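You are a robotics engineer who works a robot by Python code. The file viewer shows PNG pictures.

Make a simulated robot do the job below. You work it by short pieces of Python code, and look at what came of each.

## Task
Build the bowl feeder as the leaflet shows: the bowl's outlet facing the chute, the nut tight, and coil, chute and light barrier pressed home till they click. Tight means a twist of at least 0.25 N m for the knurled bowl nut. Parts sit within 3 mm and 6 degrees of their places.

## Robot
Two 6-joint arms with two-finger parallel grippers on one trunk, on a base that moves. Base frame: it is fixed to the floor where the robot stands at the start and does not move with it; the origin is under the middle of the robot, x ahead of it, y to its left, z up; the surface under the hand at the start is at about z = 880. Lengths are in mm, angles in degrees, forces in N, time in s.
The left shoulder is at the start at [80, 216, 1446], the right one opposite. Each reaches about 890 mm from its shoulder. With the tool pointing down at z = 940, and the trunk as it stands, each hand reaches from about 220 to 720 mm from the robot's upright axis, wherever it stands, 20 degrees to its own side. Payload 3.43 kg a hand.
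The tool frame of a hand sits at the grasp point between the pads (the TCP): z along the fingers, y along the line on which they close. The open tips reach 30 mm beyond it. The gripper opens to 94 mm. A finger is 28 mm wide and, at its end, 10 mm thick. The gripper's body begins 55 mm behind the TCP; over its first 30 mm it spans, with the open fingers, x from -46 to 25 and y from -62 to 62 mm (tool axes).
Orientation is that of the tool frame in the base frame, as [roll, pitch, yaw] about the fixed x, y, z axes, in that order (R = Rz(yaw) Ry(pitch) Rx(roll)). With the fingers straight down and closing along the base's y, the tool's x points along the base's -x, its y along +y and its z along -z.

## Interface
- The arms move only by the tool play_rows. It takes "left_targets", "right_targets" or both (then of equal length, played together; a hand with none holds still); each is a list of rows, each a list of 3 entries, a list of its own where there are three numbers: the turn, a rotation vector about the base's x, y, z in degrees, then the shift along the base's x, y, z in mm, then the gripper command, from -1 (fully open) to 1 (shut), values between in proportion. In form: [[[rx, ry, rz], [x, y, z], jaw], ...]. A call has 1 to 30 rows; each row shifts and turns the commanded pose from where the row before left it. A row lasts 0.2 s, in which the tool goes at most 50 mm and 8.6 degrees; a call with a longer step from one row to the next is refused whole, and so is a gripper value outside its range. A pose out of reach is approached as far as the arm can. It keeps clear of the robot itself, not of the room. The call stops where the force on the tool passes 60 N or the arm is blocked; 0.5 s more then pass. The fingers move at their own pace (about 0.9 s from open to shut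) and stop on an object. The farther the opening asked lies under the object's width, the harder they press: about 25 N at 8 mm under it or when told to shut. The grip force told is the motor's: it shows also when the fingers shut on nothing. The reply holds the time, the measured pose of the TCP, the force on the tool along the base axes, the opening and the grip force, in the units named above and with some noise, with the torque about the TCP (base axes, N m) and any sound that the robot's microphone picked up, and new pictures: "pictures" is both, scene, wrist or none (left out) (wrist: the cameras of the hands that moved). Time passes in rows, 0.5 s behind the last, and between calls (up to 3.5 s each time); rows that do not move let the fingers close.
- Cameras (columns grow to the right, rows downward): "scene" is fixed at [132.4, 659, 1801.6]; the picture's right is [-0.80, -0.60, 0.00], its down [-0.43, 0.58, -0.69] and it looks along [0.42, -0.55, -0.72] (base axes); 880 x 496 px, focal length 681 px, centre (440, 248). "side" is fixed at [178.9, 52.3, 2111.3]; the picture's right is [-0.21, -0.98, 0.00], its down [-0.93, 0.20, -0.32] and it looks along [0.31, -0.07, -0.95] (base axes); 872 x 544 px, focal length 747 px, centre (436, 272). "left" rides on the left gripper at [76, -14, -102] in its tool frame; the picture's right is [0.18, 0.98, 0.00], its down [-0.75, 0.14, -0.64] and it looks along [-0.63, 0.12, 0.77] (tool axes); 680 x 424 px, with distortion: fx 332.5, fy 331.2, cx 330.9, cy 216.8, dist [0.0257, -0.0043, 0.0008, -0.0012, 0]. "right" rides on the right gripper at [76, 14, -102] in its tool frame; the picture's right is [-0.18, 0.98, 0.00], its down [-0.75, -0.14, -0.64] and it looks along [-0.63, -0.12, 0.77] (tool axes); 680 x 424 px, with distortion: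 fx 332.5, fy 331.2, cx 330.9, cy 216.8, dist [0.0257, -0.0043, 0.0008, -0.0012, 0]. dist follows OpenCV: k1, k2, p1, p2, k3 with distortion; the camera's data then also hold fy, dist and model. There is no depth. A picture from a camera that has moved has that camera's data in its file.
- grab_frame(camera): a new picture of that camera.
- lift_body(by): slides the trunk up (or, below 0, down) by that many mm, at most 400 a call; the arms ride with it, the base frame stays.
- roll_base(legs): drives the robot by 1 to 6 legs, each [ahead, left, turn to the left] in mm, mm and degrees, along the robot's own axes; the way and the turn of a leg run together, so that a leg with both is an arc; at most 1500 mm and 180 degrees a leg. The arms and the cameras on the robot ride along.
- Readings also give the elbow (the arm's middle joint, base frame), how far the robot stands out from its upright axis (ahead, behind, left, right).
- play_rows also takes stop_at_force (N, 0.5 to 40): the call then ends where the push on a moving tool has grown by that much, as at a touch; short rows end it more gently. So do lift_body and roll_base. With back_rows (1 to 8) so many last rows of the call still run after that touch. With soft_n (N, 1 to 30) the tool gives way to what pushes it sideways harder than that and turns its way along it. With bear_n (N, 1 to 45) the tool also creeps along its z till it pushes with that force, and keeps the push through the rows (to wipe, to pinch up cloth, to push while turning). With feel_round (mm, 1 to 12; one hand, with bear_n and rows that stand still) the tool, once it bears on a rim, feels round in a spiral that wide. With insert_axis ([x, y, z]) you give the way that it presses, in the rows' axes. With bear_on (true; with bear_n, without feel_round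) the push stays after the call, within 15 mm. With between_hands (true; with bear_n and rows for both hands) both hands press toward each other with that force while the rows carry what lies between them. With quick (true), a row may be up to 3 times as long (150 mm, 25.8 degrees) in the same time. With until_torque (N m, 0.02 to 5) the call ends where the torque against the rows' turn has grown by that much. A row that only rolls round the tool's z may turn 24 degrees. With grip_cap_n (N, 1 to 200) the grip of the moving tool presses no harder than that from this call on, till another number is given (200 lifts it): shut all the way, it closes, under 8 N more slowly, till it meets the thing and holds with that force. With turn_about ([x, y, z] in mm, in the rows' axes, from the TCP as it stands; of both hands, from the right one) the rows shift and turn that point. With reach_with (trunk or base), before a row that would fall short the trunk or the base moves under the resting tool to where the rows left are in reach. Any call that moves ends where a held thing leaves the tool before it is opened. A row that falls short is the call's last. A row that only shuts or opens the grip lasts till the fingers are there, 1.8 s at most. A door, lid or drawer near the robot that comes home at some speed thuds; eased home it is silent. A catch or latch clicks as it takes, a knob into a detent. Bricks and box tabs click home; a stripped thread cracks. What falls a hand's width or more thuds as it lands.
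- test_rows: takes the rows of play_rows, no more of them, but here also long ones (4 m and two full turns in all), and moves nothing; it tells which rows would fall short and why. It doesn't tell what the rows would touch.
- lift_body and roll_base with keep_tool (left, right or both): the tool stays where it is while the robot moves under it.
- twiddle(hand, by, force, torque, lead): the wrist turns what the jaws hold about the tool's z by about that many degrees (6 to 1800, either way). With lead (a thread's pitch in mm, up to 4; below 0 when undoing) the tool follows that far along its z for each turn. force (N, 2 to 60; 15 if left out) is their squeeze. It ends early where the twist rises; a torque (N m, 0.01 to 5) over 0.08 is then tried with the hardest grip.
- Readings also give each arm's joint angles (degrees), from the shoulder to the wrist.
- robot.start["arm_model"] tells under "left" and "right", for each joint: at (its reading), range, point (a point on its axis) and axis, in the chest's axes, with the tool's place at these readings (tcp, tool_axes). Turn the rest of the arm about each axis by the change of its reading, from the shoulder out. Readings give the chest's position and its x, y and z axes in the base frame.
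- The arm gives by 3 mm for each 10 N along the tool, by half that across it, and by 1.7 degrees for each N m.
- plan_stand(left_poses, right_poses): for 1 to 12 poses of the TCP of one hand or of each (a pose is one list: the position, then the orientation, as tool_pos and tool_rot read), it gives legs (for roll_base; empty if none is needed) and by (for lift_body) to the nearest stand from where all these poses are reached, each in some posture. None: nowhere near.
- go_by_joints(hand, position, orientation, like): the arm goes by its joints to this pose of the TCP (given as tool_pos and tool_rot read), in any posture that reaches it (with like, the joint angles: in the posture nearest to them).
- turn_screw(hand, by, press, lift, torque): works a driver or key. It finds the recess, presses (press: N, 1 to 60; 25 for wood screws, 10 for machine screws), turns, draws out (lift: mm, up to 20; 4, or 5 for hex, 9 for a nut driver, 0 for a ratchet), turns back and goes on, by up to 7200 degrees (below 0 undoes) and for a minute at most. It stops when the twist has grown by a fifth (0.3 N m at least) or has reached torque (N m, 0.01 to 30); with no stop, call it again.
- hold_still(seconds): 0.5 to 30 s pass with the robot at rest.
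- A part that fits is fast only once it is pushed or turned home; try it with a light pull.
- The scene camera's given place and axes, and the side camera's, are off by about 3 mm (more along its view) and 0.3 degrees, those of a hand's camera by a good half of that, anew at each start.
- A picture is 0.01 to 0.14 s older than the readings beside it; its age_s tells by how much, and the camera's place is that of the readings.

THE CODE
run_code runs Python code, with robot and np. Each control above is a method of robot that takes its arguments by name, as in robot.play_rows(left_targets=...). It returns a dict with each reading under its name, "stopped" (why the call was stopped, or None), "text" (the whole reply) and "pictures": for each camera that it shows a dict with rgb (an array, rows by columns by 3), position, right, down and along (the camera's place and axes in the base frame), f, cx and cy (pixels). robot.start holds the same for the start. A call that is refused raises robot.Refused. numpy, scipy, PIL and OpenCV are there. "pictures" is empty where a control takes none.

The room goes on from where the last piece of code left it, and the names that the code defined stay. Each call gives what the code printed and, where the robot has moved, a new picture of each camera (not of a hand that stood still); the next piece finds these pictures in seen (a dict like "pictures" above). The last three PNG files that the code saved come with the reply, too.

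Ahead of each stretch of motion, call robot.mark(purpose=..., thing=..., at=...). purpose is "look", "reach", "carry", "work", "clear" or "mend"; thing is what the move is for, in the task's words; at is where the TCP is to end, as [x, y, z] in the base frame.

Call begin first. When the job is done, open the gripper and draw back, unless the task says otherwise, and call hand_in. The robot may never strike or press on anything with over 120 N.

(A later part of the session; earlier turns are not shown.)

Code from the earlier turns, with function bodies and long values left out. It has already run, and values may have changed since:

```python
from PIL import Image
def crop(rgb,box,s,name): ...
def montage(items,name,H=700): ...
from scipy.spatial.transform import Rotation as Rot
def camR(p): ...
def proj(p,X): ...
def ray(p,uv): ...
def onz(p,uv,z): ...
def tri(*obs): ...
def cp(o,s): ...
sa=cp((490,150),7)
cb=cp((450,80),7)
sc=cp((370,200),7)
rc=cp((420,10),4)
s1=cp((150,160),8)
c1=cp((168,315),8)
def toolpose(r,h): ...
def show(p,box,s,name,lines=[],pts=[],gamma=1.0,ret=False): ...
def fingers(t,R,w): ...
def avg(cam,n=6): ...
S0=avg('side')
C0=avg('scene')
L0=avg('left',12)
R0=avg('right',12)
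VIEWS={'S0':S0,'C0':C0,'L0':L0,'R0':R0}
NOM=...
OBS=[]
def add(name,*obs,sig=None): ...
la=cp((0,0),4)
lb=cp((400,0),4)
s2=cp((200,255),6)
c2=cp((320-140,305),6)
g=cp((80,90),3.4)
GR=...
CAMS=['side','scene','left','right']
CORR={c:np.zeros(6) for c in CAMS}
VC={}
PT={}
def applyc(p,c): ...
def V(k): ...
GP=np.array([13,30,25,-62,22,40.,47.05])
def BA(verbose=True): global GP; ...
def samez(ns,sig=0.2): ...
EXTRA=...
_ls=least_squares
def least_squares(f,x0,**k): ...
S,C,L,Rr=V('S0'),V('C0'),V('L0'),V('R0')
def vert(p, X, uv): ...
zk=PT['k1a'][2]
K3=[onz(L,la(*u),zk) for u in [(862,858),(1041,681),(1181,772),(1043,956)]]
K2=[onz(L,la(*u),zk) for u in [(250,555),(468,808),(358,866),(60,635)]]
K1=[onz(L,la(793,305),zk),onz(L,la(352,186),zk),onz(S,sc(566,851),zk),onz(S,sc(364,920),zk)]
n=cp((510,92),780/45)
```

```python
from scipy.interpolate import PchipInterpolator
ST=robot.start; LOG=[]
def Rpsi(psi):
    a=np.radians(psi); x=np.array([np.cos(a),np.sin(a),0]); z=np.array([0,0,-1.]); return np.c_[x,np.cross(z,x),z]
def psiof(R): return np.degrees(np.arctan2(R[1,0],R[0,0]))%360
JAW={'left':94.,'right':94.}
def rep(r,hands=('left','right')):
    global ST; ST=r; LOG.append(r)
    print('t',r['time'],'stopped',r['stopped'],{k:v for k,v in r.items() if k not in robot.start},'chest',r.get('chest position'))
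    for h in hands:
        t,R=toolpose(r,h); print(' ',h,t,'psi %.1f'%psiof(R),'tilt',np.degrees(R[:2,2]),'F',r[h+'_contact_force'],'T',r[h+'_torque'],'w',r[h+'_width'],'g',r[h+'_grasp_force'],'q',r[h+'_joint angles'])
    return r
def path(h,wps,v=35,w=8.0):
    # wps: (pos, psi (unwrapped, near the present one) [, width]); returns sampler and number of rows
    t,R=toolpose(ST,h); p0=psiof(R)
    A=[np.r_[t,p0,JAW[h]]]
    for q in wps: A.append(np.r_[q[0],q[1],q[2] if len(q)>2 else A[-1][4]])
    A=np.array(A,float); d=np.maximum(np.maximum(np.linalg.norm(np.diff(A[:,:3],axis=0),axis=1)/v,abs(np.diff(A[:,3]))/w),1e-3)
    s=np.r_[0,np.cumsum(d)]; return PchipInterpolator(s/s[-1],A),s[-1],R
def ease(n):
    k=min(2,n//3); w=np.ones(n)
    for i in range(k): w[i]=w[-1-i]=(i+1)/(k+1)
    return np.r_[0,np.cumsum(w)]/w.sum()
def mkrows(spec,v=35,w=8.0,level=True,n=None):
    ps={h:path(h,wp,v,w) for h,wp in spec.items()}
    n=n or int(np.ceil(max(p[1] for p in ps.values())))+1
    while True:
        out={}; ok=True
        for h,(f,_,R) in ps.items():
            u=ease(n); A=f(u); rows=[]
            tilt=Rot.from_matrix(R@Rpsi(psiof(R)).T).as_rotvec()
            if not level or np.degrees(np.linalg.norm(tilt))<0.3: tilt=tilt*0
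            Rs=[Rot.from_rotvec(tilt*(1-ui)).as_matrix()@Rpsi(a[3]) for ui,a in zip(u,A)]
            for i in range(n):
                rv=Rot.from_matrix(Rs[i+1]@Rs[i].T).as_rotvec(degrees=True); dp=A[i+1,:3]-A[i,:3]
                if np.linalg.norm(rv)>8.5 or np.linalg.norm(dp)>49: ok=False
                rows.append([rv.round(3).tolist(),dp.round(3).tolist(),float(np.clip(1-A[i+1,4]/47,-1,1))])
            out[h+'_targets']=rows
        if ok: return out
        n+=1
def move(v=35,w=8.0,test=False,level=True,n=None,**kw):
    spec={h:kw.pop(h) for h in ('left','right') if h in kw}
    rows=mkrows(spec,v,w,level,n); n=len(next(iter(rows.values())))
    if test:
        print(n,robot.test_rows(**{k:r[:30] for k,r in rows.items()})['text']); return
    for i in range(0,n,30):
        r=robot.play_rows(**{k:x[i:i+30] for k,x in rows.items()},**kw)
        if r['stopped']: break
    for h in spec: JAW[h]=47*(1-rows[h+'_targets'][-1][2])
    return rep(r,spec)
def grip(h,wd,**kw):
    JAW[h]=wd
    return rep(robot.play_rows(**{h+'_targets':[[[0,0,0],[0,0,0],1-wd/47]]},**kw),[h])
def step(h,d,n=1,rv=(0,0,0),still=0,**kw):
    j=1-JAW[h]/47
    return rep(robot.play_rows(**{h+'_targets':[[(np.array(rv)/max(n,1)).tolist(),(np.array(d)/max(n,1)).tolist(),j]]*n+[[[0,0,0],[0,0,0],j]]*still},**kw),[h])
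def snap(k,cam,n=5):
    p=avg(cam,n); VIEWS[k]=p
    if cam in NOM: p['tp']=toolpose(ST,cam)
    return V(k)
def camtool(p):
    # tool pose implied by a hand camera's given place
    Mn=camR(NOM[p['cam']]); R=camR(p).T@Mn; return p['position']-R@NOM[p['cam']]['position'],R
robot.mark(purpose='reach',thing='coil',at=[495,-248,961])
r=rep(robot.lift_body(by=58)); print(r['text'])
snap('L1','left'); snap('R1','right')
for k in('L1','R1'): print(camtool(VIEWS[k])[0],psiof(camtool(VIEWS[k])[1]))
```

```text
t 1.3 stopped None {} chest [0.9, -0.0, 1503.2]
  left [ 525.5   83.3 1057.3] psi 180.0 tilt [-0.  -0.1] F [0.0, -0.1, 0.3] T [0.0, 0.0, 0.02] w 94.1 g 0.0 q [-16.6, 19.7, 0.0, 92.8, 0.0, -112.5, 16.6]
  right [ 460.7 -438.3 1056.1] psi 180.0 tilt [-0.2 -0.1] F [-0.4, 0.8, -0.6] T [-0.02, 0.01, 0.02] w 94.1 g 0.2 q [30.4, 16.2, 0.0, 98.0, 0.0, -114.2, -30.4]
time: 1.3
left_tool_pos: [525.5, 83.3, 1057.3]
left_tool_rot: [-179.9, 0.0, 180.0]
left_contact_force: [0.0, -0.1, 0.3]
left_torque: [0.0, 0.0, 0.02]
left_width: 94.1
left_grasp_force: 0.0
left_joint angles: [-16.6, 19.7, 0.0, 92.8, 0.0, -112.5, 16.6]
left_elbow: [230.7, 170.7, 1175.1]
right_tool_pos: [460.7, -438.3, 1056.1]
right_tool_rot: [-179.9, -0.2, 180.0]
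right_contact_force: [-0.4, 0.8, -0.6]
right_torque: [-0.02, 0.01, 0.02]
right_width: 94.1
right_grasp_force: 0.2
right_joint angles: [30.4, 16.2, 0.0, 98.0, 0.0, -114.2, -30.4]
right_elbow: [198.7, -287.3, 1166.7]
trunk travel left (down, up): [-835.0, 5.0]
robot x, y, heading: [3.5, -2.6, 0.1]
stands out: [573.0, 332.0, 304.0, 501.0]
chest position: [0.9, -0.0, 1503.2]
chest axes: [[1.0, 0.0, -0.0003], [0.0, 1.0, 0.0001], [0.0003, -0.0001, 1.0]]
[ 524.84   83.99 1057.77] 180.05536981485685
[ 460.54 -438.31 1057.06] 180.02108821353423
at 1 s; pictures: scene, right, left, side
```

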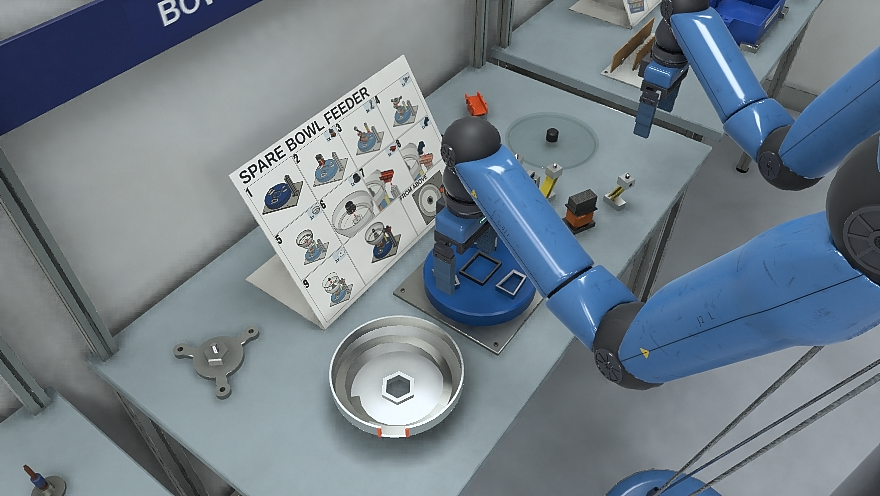

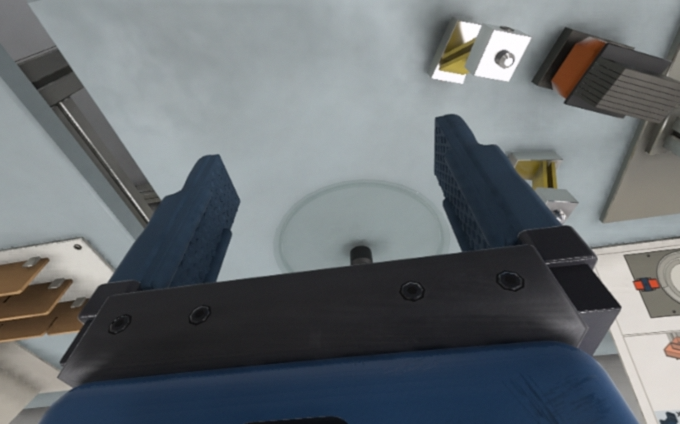

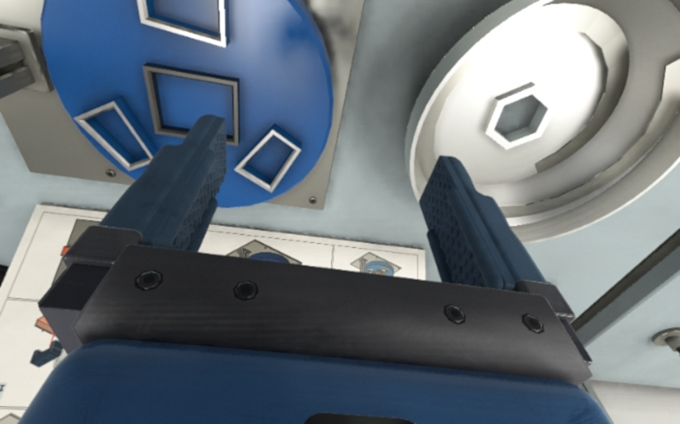

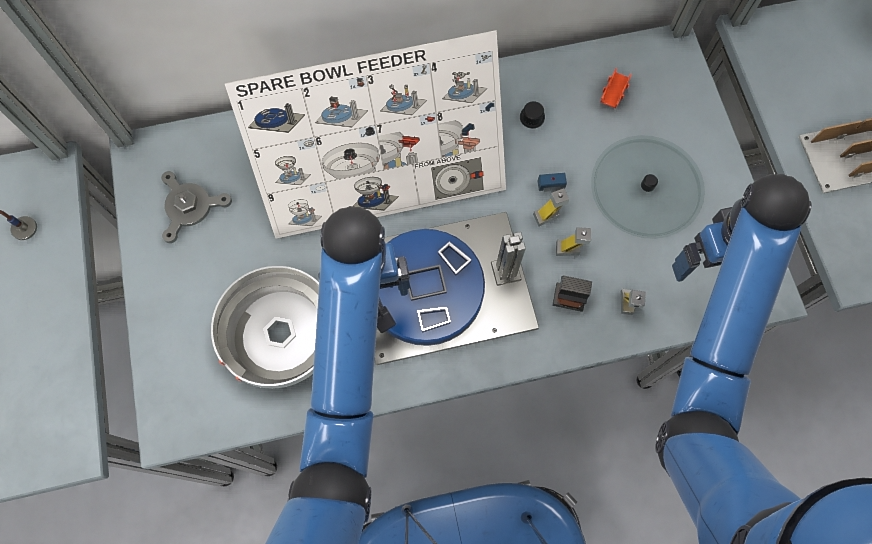

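```python
show(V('L1'),(60,0,340,220),5.5,'a.png',pts=list(PT.values())+K3)
show(V('R1'),(420,0,680,240),5.5,'b.png',pts=list(PT.values()),gamma=0.8)
show(V('L1'),(395,0,680,250),5,'c.png',pts=list(PT.values()),gamma=1.5)
```

```text
at 1 s; pictures: a.png, b.png, c.png
```

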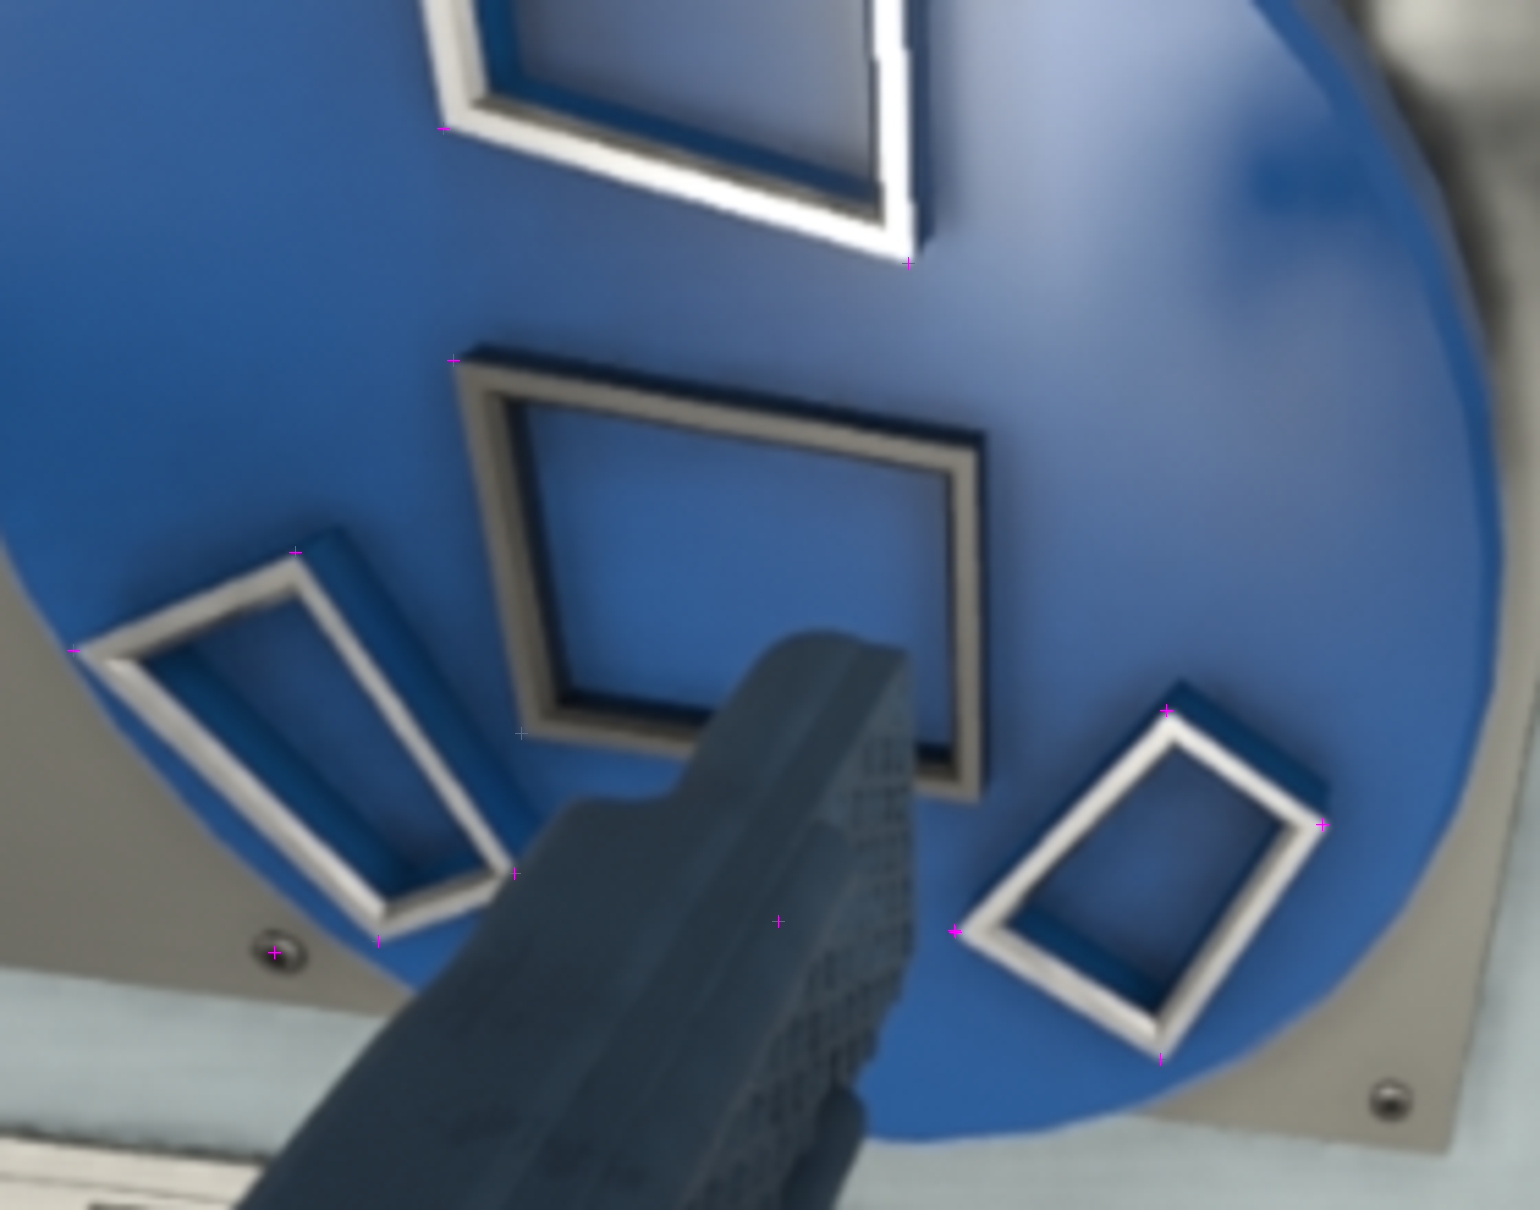

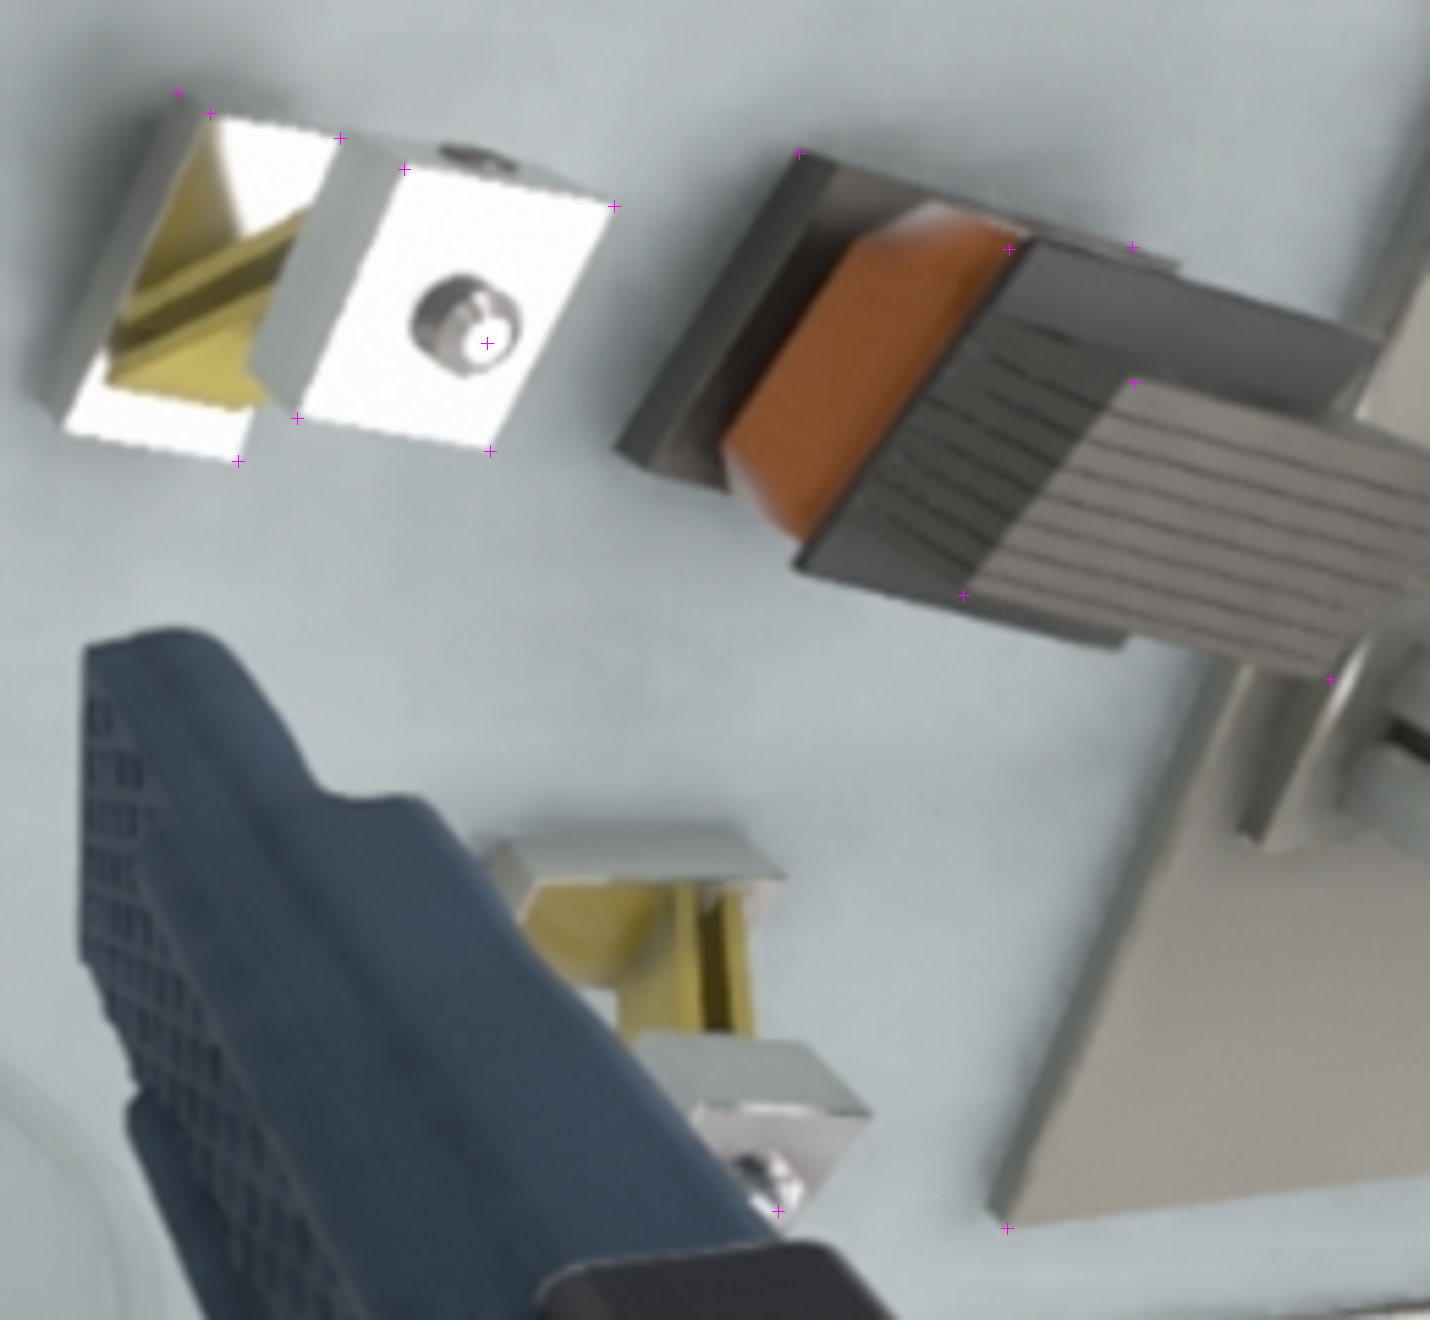

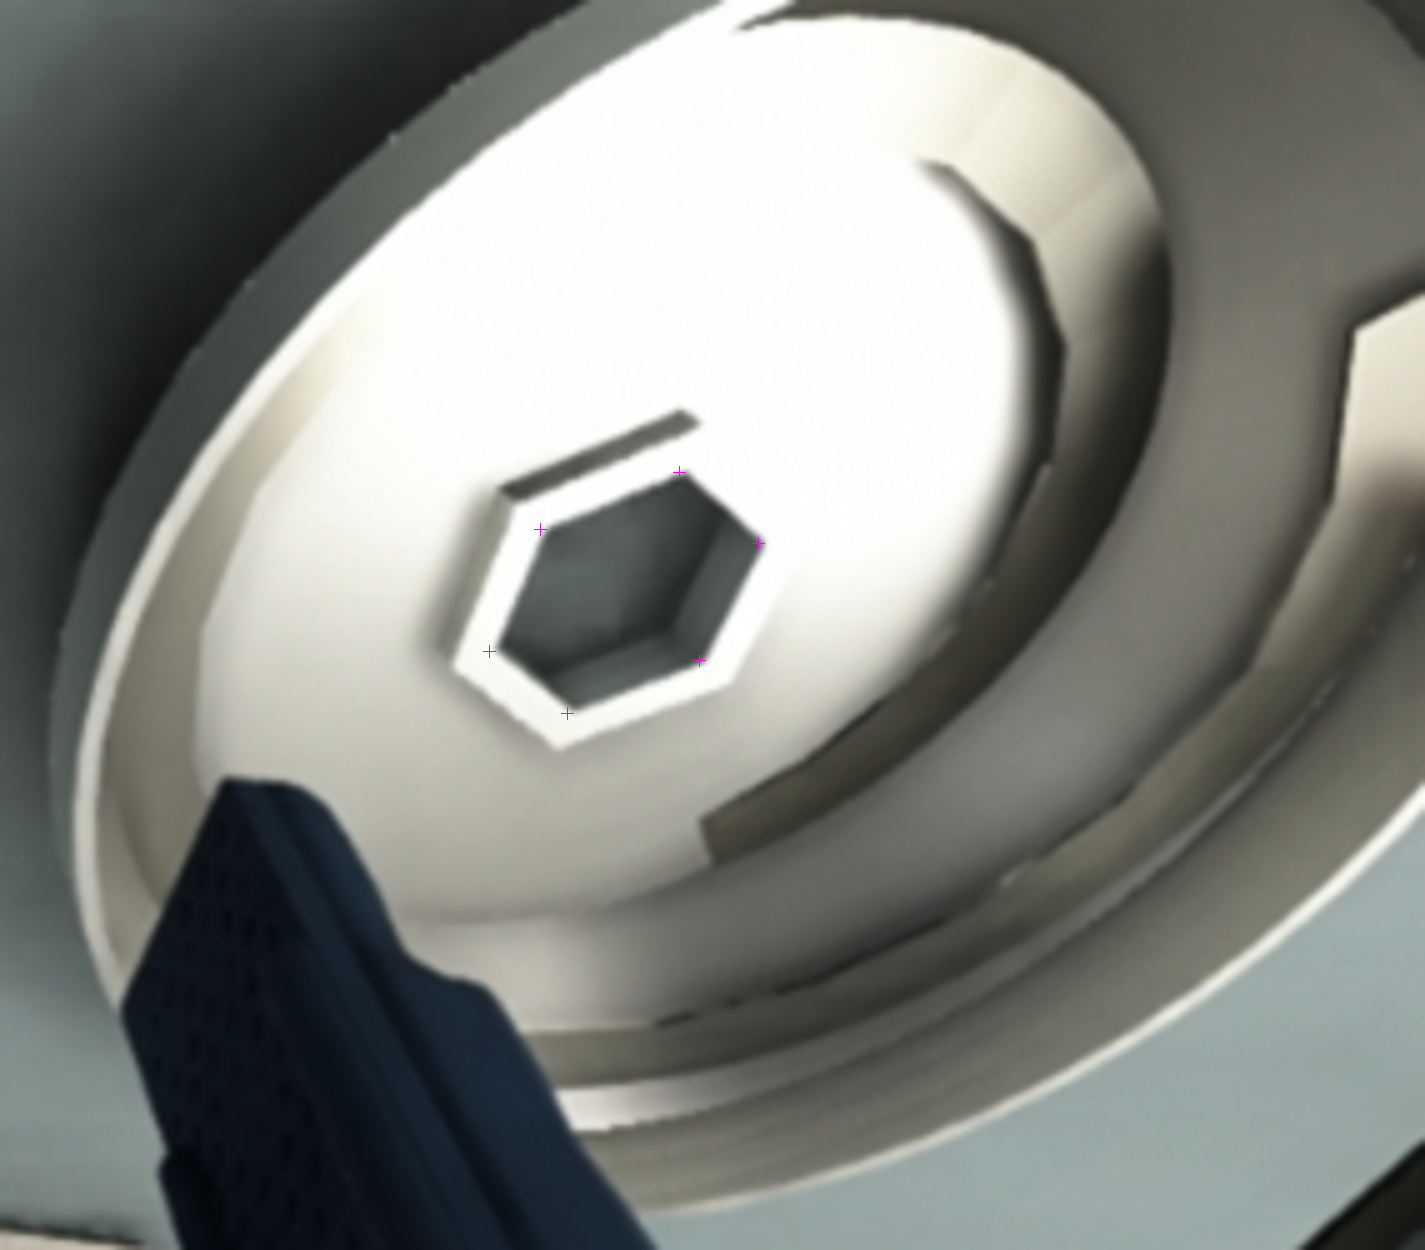

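```python
a=cp((60,0),5.5); b=cp((420,0),5.5); c=cp((395,0),5)
for n_,u in dict(k1a=(445,127),k1b=(916,264),cs0=(456,360),cs1=(526,733),k2a=(77,650),k2b=(297,553),k2c=(519,872),k2d=(384,940),k3a=(958,930),scr=(279,952)).items(): add(n_,('L1',a(*u)))
for n_,u0,u in [('k3b',(1041,681),(1171,712)),('k3c',(1181,772),(1327,823)),('k3d',(1043,956),(1163,1058))]: add(n_,('L0',la(*u0)),('L1',a(*u)))
add('cs3',('L1',a(978,448)),('S0',sc(287,698)))
for n_,u in dict(fA1b=(181,94),fA1t=(211,114),fA4t=(343,139),hA1=(408,166),hA4=(616,204),hA2=(299,416),hA3=(491,448),fA3t=(239,461),pinA=(488,339),cf1b=(799,151),ct2=(1133,378),ct1=(965,588),ct0=(1324,680),plate1=(1009,1225)).items(): add(n_,('R1',b(*u)))
add('cf2b',('R1',b(613,449)),('R0',rc(603,398)))
for i,u in enumerate([(574,711),(496,650),(545,530),(683,471),(765,544),(703,660)]): add('bh%d'%i,('L1',c(*u)))
OBS[:]=[o for o in OBS if o[0]!='cfl']
EXTRA+=[samez(['k3a','k3b','k3c','k3d']),samez(['cs0','cs3']),samez(['cf1b','cf2b'])]
BA()
def ang(v): return np.degrees(np.arctan2(v[1],v[0]))
coil=np.mean([PT['ct%d'%i] for i in range(4)],0); print(coil,(PT['cf0b']+PT['cf2b'])/2,ang(PT['ct0']-PT['ct1']),ang(PT['ct3']-PT['ct2']),ang(PT['cf0b']-PT['cf1b']),ang(PT['cf1b']-PT['cf2b']),ang(PT['ct2']-PT['ct1']))
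print('sock',(PT['cs1']+PT['cs3'])/2,(PT['cs0']+onz(V('L1'),a(980,801),PT['cs0'][2]))/2,ang(PT['cs3']-PT['cs0']),ang(PT['cs1']-PT['cs0']))
S=V('S0'); hx=np.array([onz(S,s1(*u),900.5) for u in [(262,410),(192,360),(208,274),(296,240),(370,290),(352,376)]]); print(hx.mean(0),[round(ang(x-hx.mean(0))%60,1) for x in hx],np.linalg.norm(hx-hx.mean(0),axis=1))
sp=np.mean([PT['sh%d'%i] for i in range(3)],0); print(sp,[ang(PT['sh%d'%i]-sp) for i in range(3)])
move(right=[((485,-310,1035),163,76),((coil[0],coil[1],1000),156.3,70)],left=[((585,375,1040),180,70)],test=True)
```

```text
side [-0.04 -0.45 -0.23 -0.   -0.01 -0.07]
scene [-1.52  2.19  2.3  -0.18 -0.29 -0.03]
left [-0.65 -1.26 -1.2  -0.   -0.05  0.02]
right [ 1.7  -1.11 -0.12 -0.01 -0.04 -0.17]
GP [ 13.43  29.62  24.5  -63.04  21.01  38.28  47.12] cost 45.613369106491305
  res k2c S0 [1.22 0.84]
  res k2c L0 [0.99 1.14]
[ 494.73 -247.7   951.23] [ 494.46 -248.69  879.86] 66.27739606029299 66.7859125026417 66.2106928304359 156.11219738365625 155.0776650834733
sock [558.53  -9.81 925.39] [558.59  -9.75 925.38] 91.25810707708465 0.6321255099054857
[802.18 374.82 900.5 ] [np.float64(43.2), np.float64(42.8), np.float64(42.8), np.float64(44.4), np.float64(42.0), np.float64(42.5)] [20.52 20.35 21.21 20.59 20.8  21.14]
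[802.24 375.24 888.5 ] [np.float64(25.437202717401025), np.float64(-94.49504741754241), np.float64(145.5866833636814)]
10 every row is in reach
at 1 s; pictures: scene, side
```

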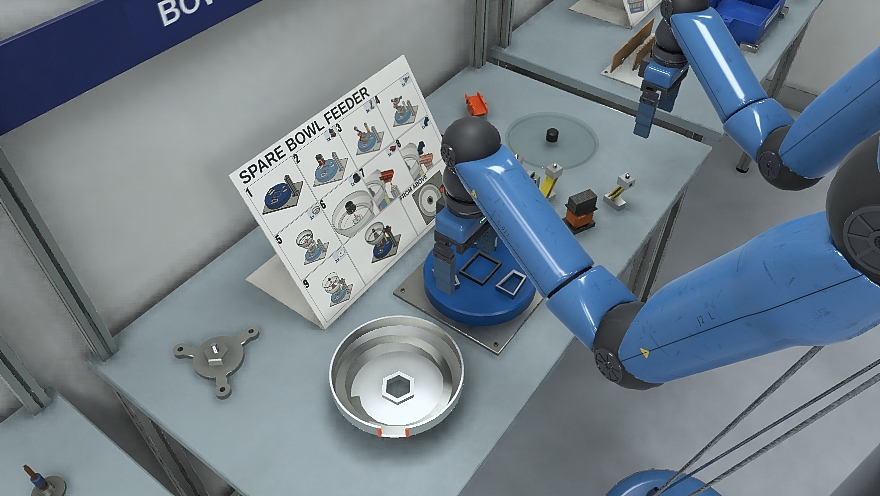

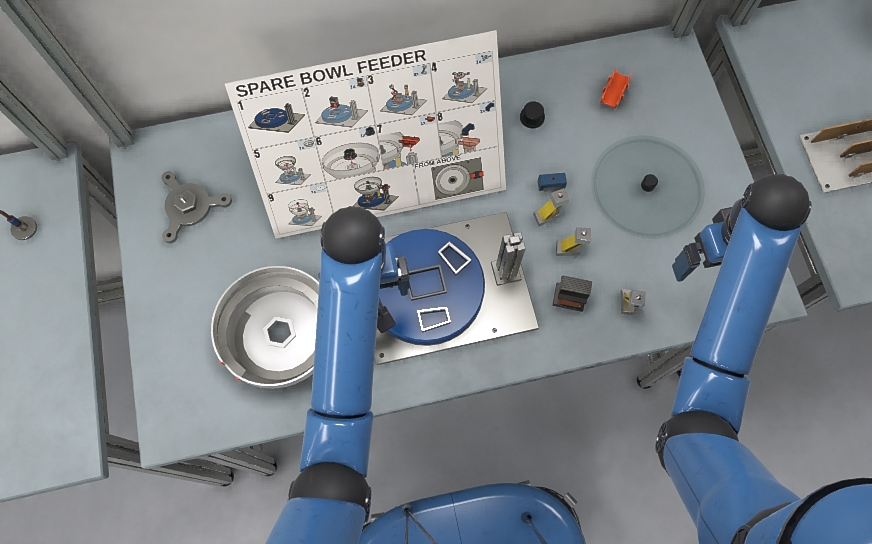

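```python
coil=np.array([494.6,-248.3,951.3])
robot.mark(purpose='reach',thing='coil',at=[494.6,-248.3,961])
move(right=[((485,-310,1035),163,76),((coil[0],coil[1],1000),156.3,70)],left=[((585,375,1040),163,58)])
snap('L2','left'); snap('R2','right'); snap('S2','side'); snap('C2','scene')
for k in('L2','R2'): print(camtool(VIEWS[k])[0],psiof(camtool(VIEWS[k])[1]))
show(V('R2'),(0,0,680,300),2.6,'a.png',pts=list(PT.values()),gamma=0.8)
show(V('R2'),(220,20,440,200),6,'b.png',pts=list(PT.values()),gamma=0.7)
```

```text
t 3.9 stopped None {"left joints allow a turn about the tool's z of": [130.0, -200.0], "right joints allow a turn about the tool's z of": [150.0, -190.0]} chest [0.8, -0.1, 1503.2]
  left [ 585.6  374.  1041. ] psi 163.2 tilt [-0.09 -0.29] F [0.3, 0.4, -0.3] T [-0.02, -0.01, -0.02] w 58.0 g 0.1 q [17.6, 29.9, 0.0, 73.8, 0.3, -103.7, -34.2]
  right [ 496.  -246.7 1002.3] psi 156.2 tilt [0.17 0.14] F [-0.9, -0.1, -1.0] T [0.0, -0.05, -0.02] w 71.2 g 0.1 q [4.4, 10.1, 0.0, 96.2, 0.0, -106.1, 19.4]
[ 584.32  373.36 1042.  ] 163.31052594382908
[ 495.57 -246.02 1001.85] 156.23851132644512
at 4 s; pictures: scene, right, left, side, a.png, b.png
```

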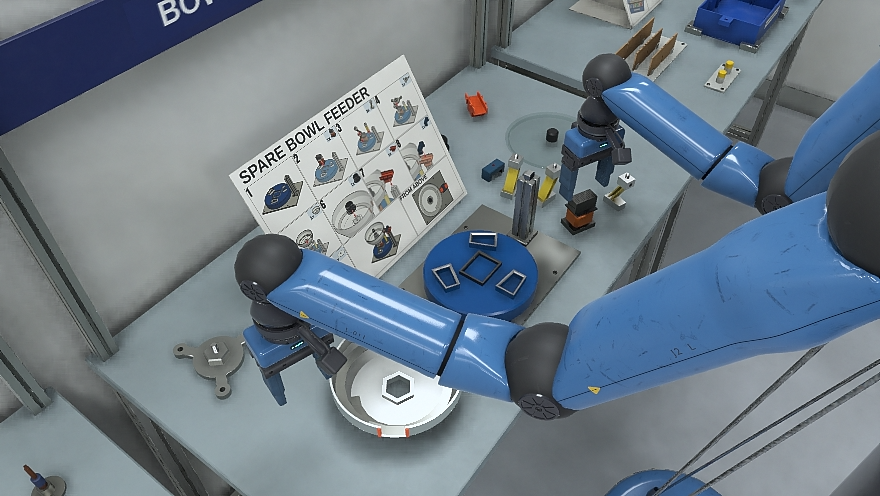

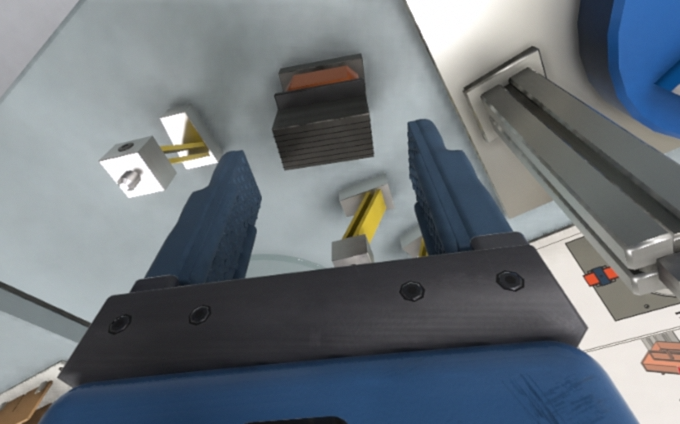

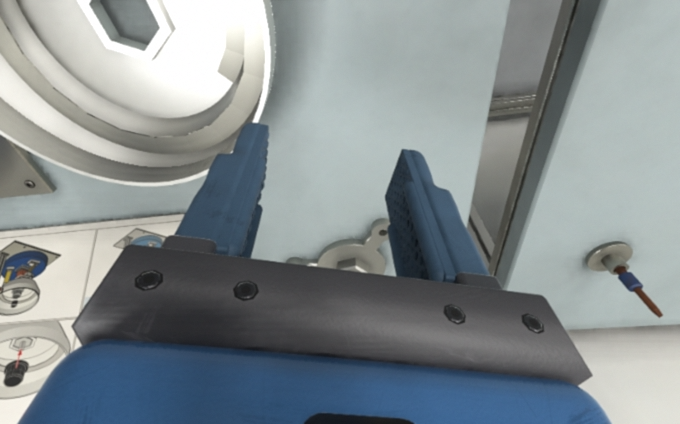

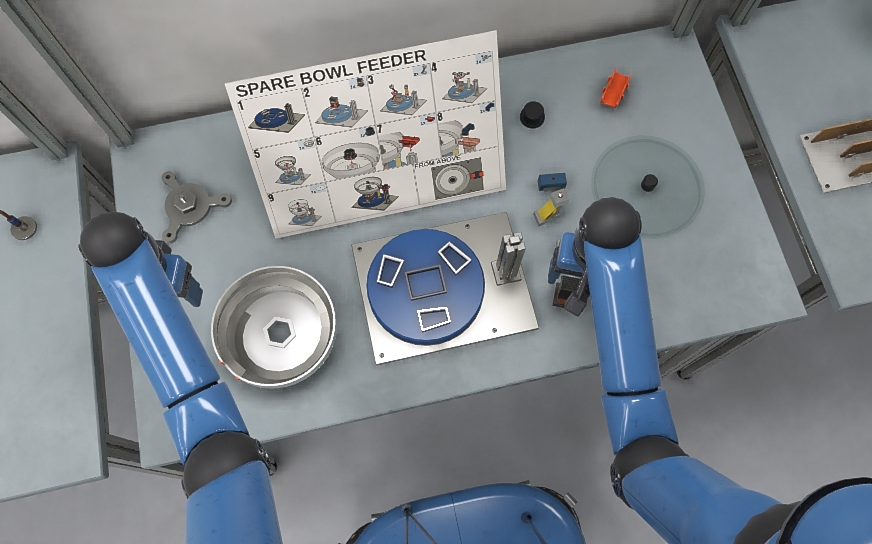

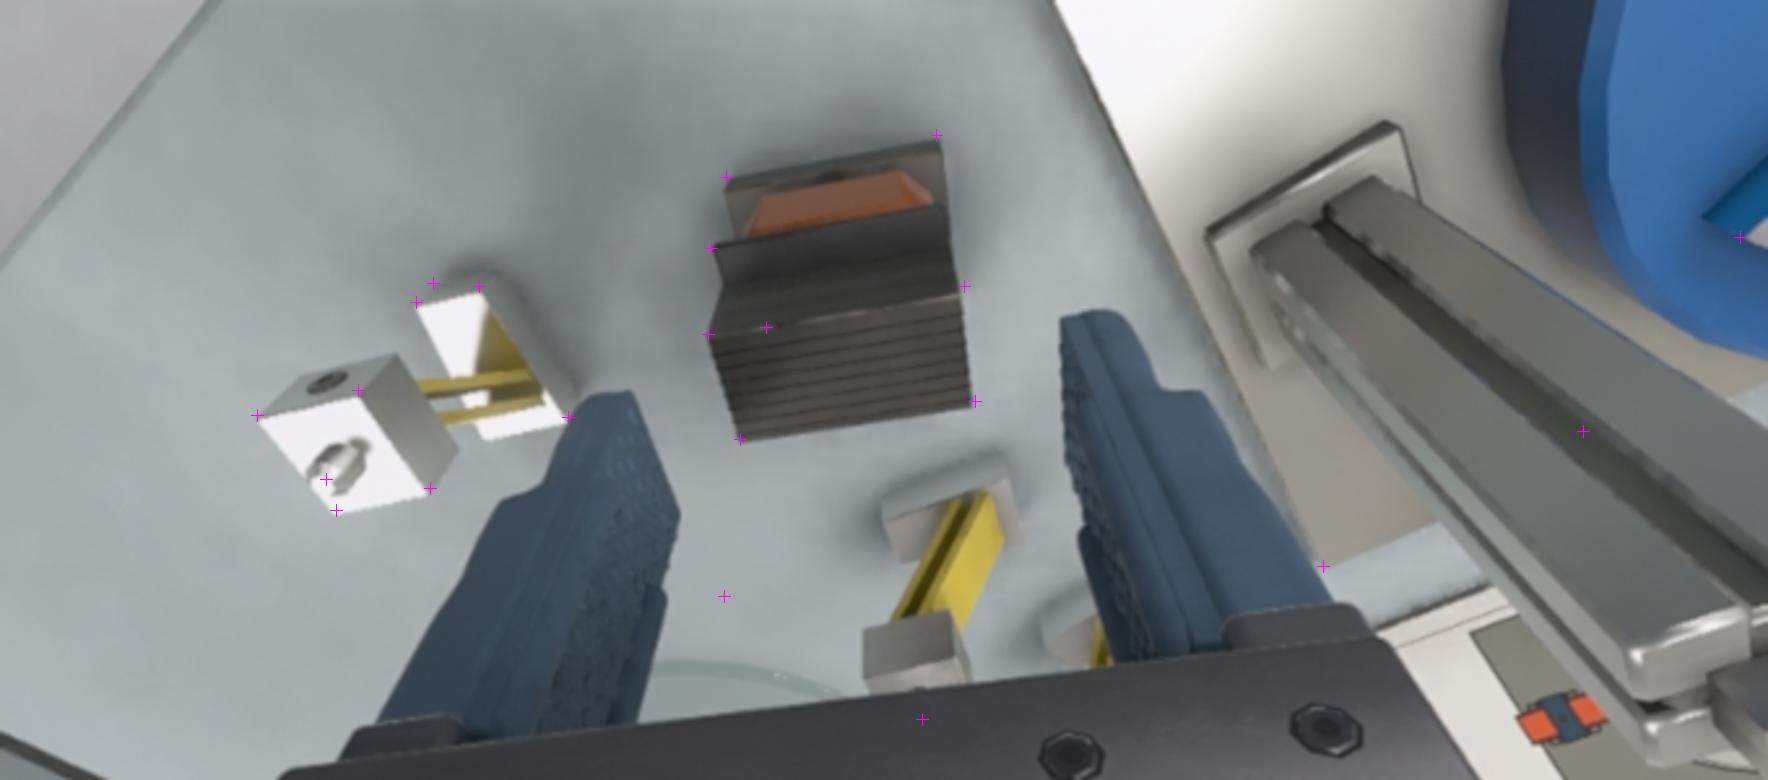

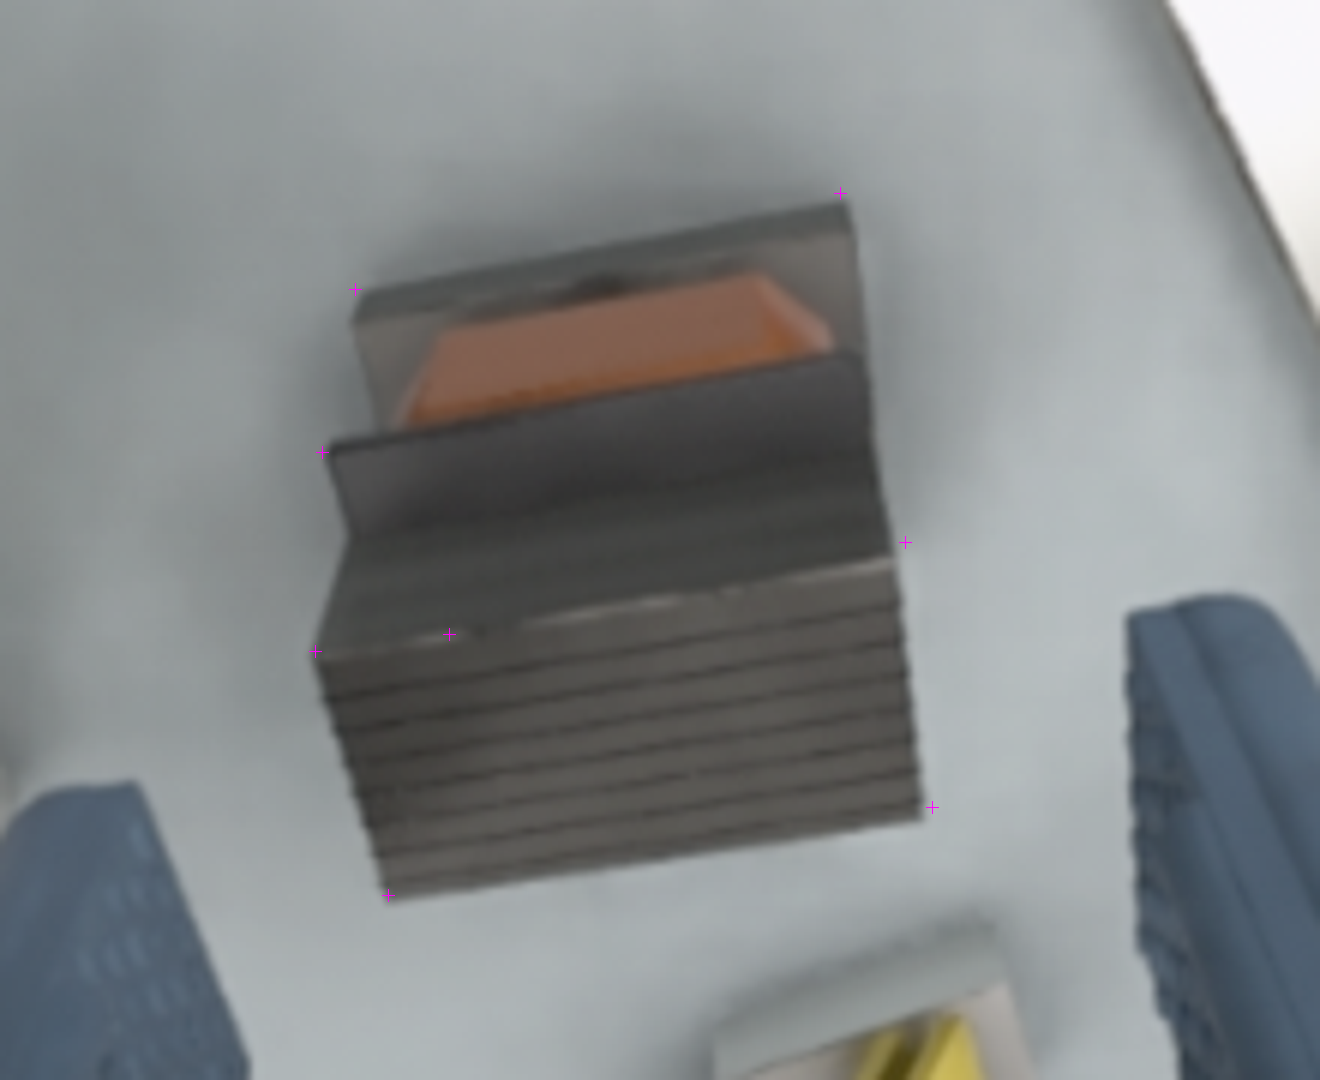

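```python
for h in ('left','right'):
    p=dict(seen[h]); p['cam']=h; print(camtool(p)[0])
    for i in range(3):
        f=robot.grab_frame(camera=h); p=f['pictures'][h]; p['cam']=h; print(camtool(p)[0],psiof(camtool(p)[1]),f['taken'])
print(f['text'])
```

```text
[ 584.32  373.36 1042.  ]
[ 584.32  373.36 1042.  ] 163.31052594382908 
[ 584.32  373.36 1042.  ] 163.31052594382908 
[ 584.32  373.36 1042.  ] 163.31052594382908 
[ 495.57 -246.02 1001.85]
[ 495.57 -246.02 1001.85] 156.23851132644512 
[ 495.57 -246.02 1001.85] 156.23851132644512 
[ 495.57 -246.02 1001.85] 156.23851132644512 
taken
at 4 s; pictures: none, as the robot has not moved
```

```python
a=cp((0,0),2.6); b=cp((220,20),6)
for n_,u in dict(cf1b=(366,293),cf0b=(848,201),ct2=(313,657),ct3=(896,558),ct0=(922,818),ct1=(385,903)).items(): add(n_,('R2',b(*u)))
for n_,u in dict(hA1=(259,418),hA4=(358,394),hA3=(430,492),hA2=(338,513),fA1t=(417,307),fA4t=(480,291),fA3t=(570,421),plate1=(1325,568)).items(): add(n_,('R2',a(*u)))
def fuse(p):
    # average the picture's pose with the readings
    if p.get('fused'): return
    t,R=p['tp']; t2,R2=camtool(p); Rm=Rot.from_matrix([R,R2]).mean().as_matrix(); tm=(t+t2)/2
    p['position']=tm+Rm@NOM[p['cam']]['position']; p['right'],p['down'],p['along']=camR(NOM[p['cam']])@Rm.T; p['tp']=(tm,Rm); p['fused']=True
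L0['tp']=toolpose(robot.start,'left'); R0['tp']=toolpose(robot.start,'right')
for k in ('L0','R0','L1','R1','L2','R2'): fuse(VIEWS[k])
def setst(h,t,R):
    ST[h+'_tool_pos']=list(t); ST[h+'_tool_rot']=list(Rot.from_matrix(R).as_euler('xyz',degrees=True))
def snap(k,cam,n=5):
    p=avg(cam,n); VIEWS[k]=p
    if cam in NOM:
        p['tp']=toolpose(ST,cam); fuse(p); setst(cam,*p['tp']); print(k,'pose',p['tp'][0],round(psiof(p['tp'][1]),2),np.degrees(p['tp'][1][:2,2]))
    return V(k)
setst('right',*VIEWS['R2']['tp']); setst('left',*VIEWS['L2']['tp'])
BA(); print(VC)
p=V('R2'); z=PT['ct0'][2]
q=np.array([onz(p,b(*u),z) for u in [(922,818),(385,903),(313,657),(896,558)]]); print(q,q.mean(0),ang(q[0]-q[1]),ang(q[3]-q[2]),ang(PT['cf0b']-PT['cf1b']),np.linalg.norm(q-np.roll(q,1,0),axis=1),(PT['cf0b']+PT['cf2b'])/2,np.linalg.norm(PT['cf0b']-PT['cf1b']),np.linalg.norm(PT['cf2b']-PT['cf1b']))
im=Image.fromarray(VIEWS['R2']['rgb']).crop((540,215,680,424)).rotate(180).resize((840,1254),Image.BICUBIC); im.save('a.png')
im=Image.fromarray(VIEWS['L2']['rgb']).crop((0,215,180,424)).rotate(180).resize((1080,1254),Image.BICUBIC); im.save('b.png')
show(V('C2'),(410,140,600,330),7,'c.png',pts=list(PT.values()))
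```

```text
side [ 1.26  0.05 -0.81  0.04 -0.05 -0.05]
scene [-1.09  2.28  1.49 -0.14 -0.31  0.01]
left [-0.71 -1.33 -1.37 -0.04 -0.04  0.04]
right [ 1.91 -1.18 -0.26 -0.05 -0.13 -0.13]
GP [ 13.44  29.58  24.32 -62.94  21.14  38.5   47.15] cost 56.04869638490498
  res k2c S0 [1.2  0.83]
{'L0': array([ 0.05,  0.03, -0.01, -0.01,  0.01,  0.01]), 'R0': array([ 0.01,  0.12,  0.09, -0.02, -0.  ,  0.  ]), 'L1': array([-0.13,  0.03, -0.02, -0.01, -0.02, -0.01]), 'R1': array([-0.03,  0.18, -0.04, -0.03,  0.01,  0.03]), 'R2': array([-0.05, -0.35, -0.08,  0.05, -0.04, -0.02])}
[[ 515.25 -231.92  951.45]
 [ 495.79 -275.69  951.45]
 [ 474.33 -265.48  951.45]
 [ 493.82 -222.08  951.45]] [ 494.8  -248.79  951.45] 66.02532022742625 65.80504062951898 66.09886568955993 [23.58 47.9  23.77 47.57] [ 494.84 -248.99  879.8 ] 51.73827069268177 39.51480704873142
at 4 s; pictures: a.png, b.png, c.png
```

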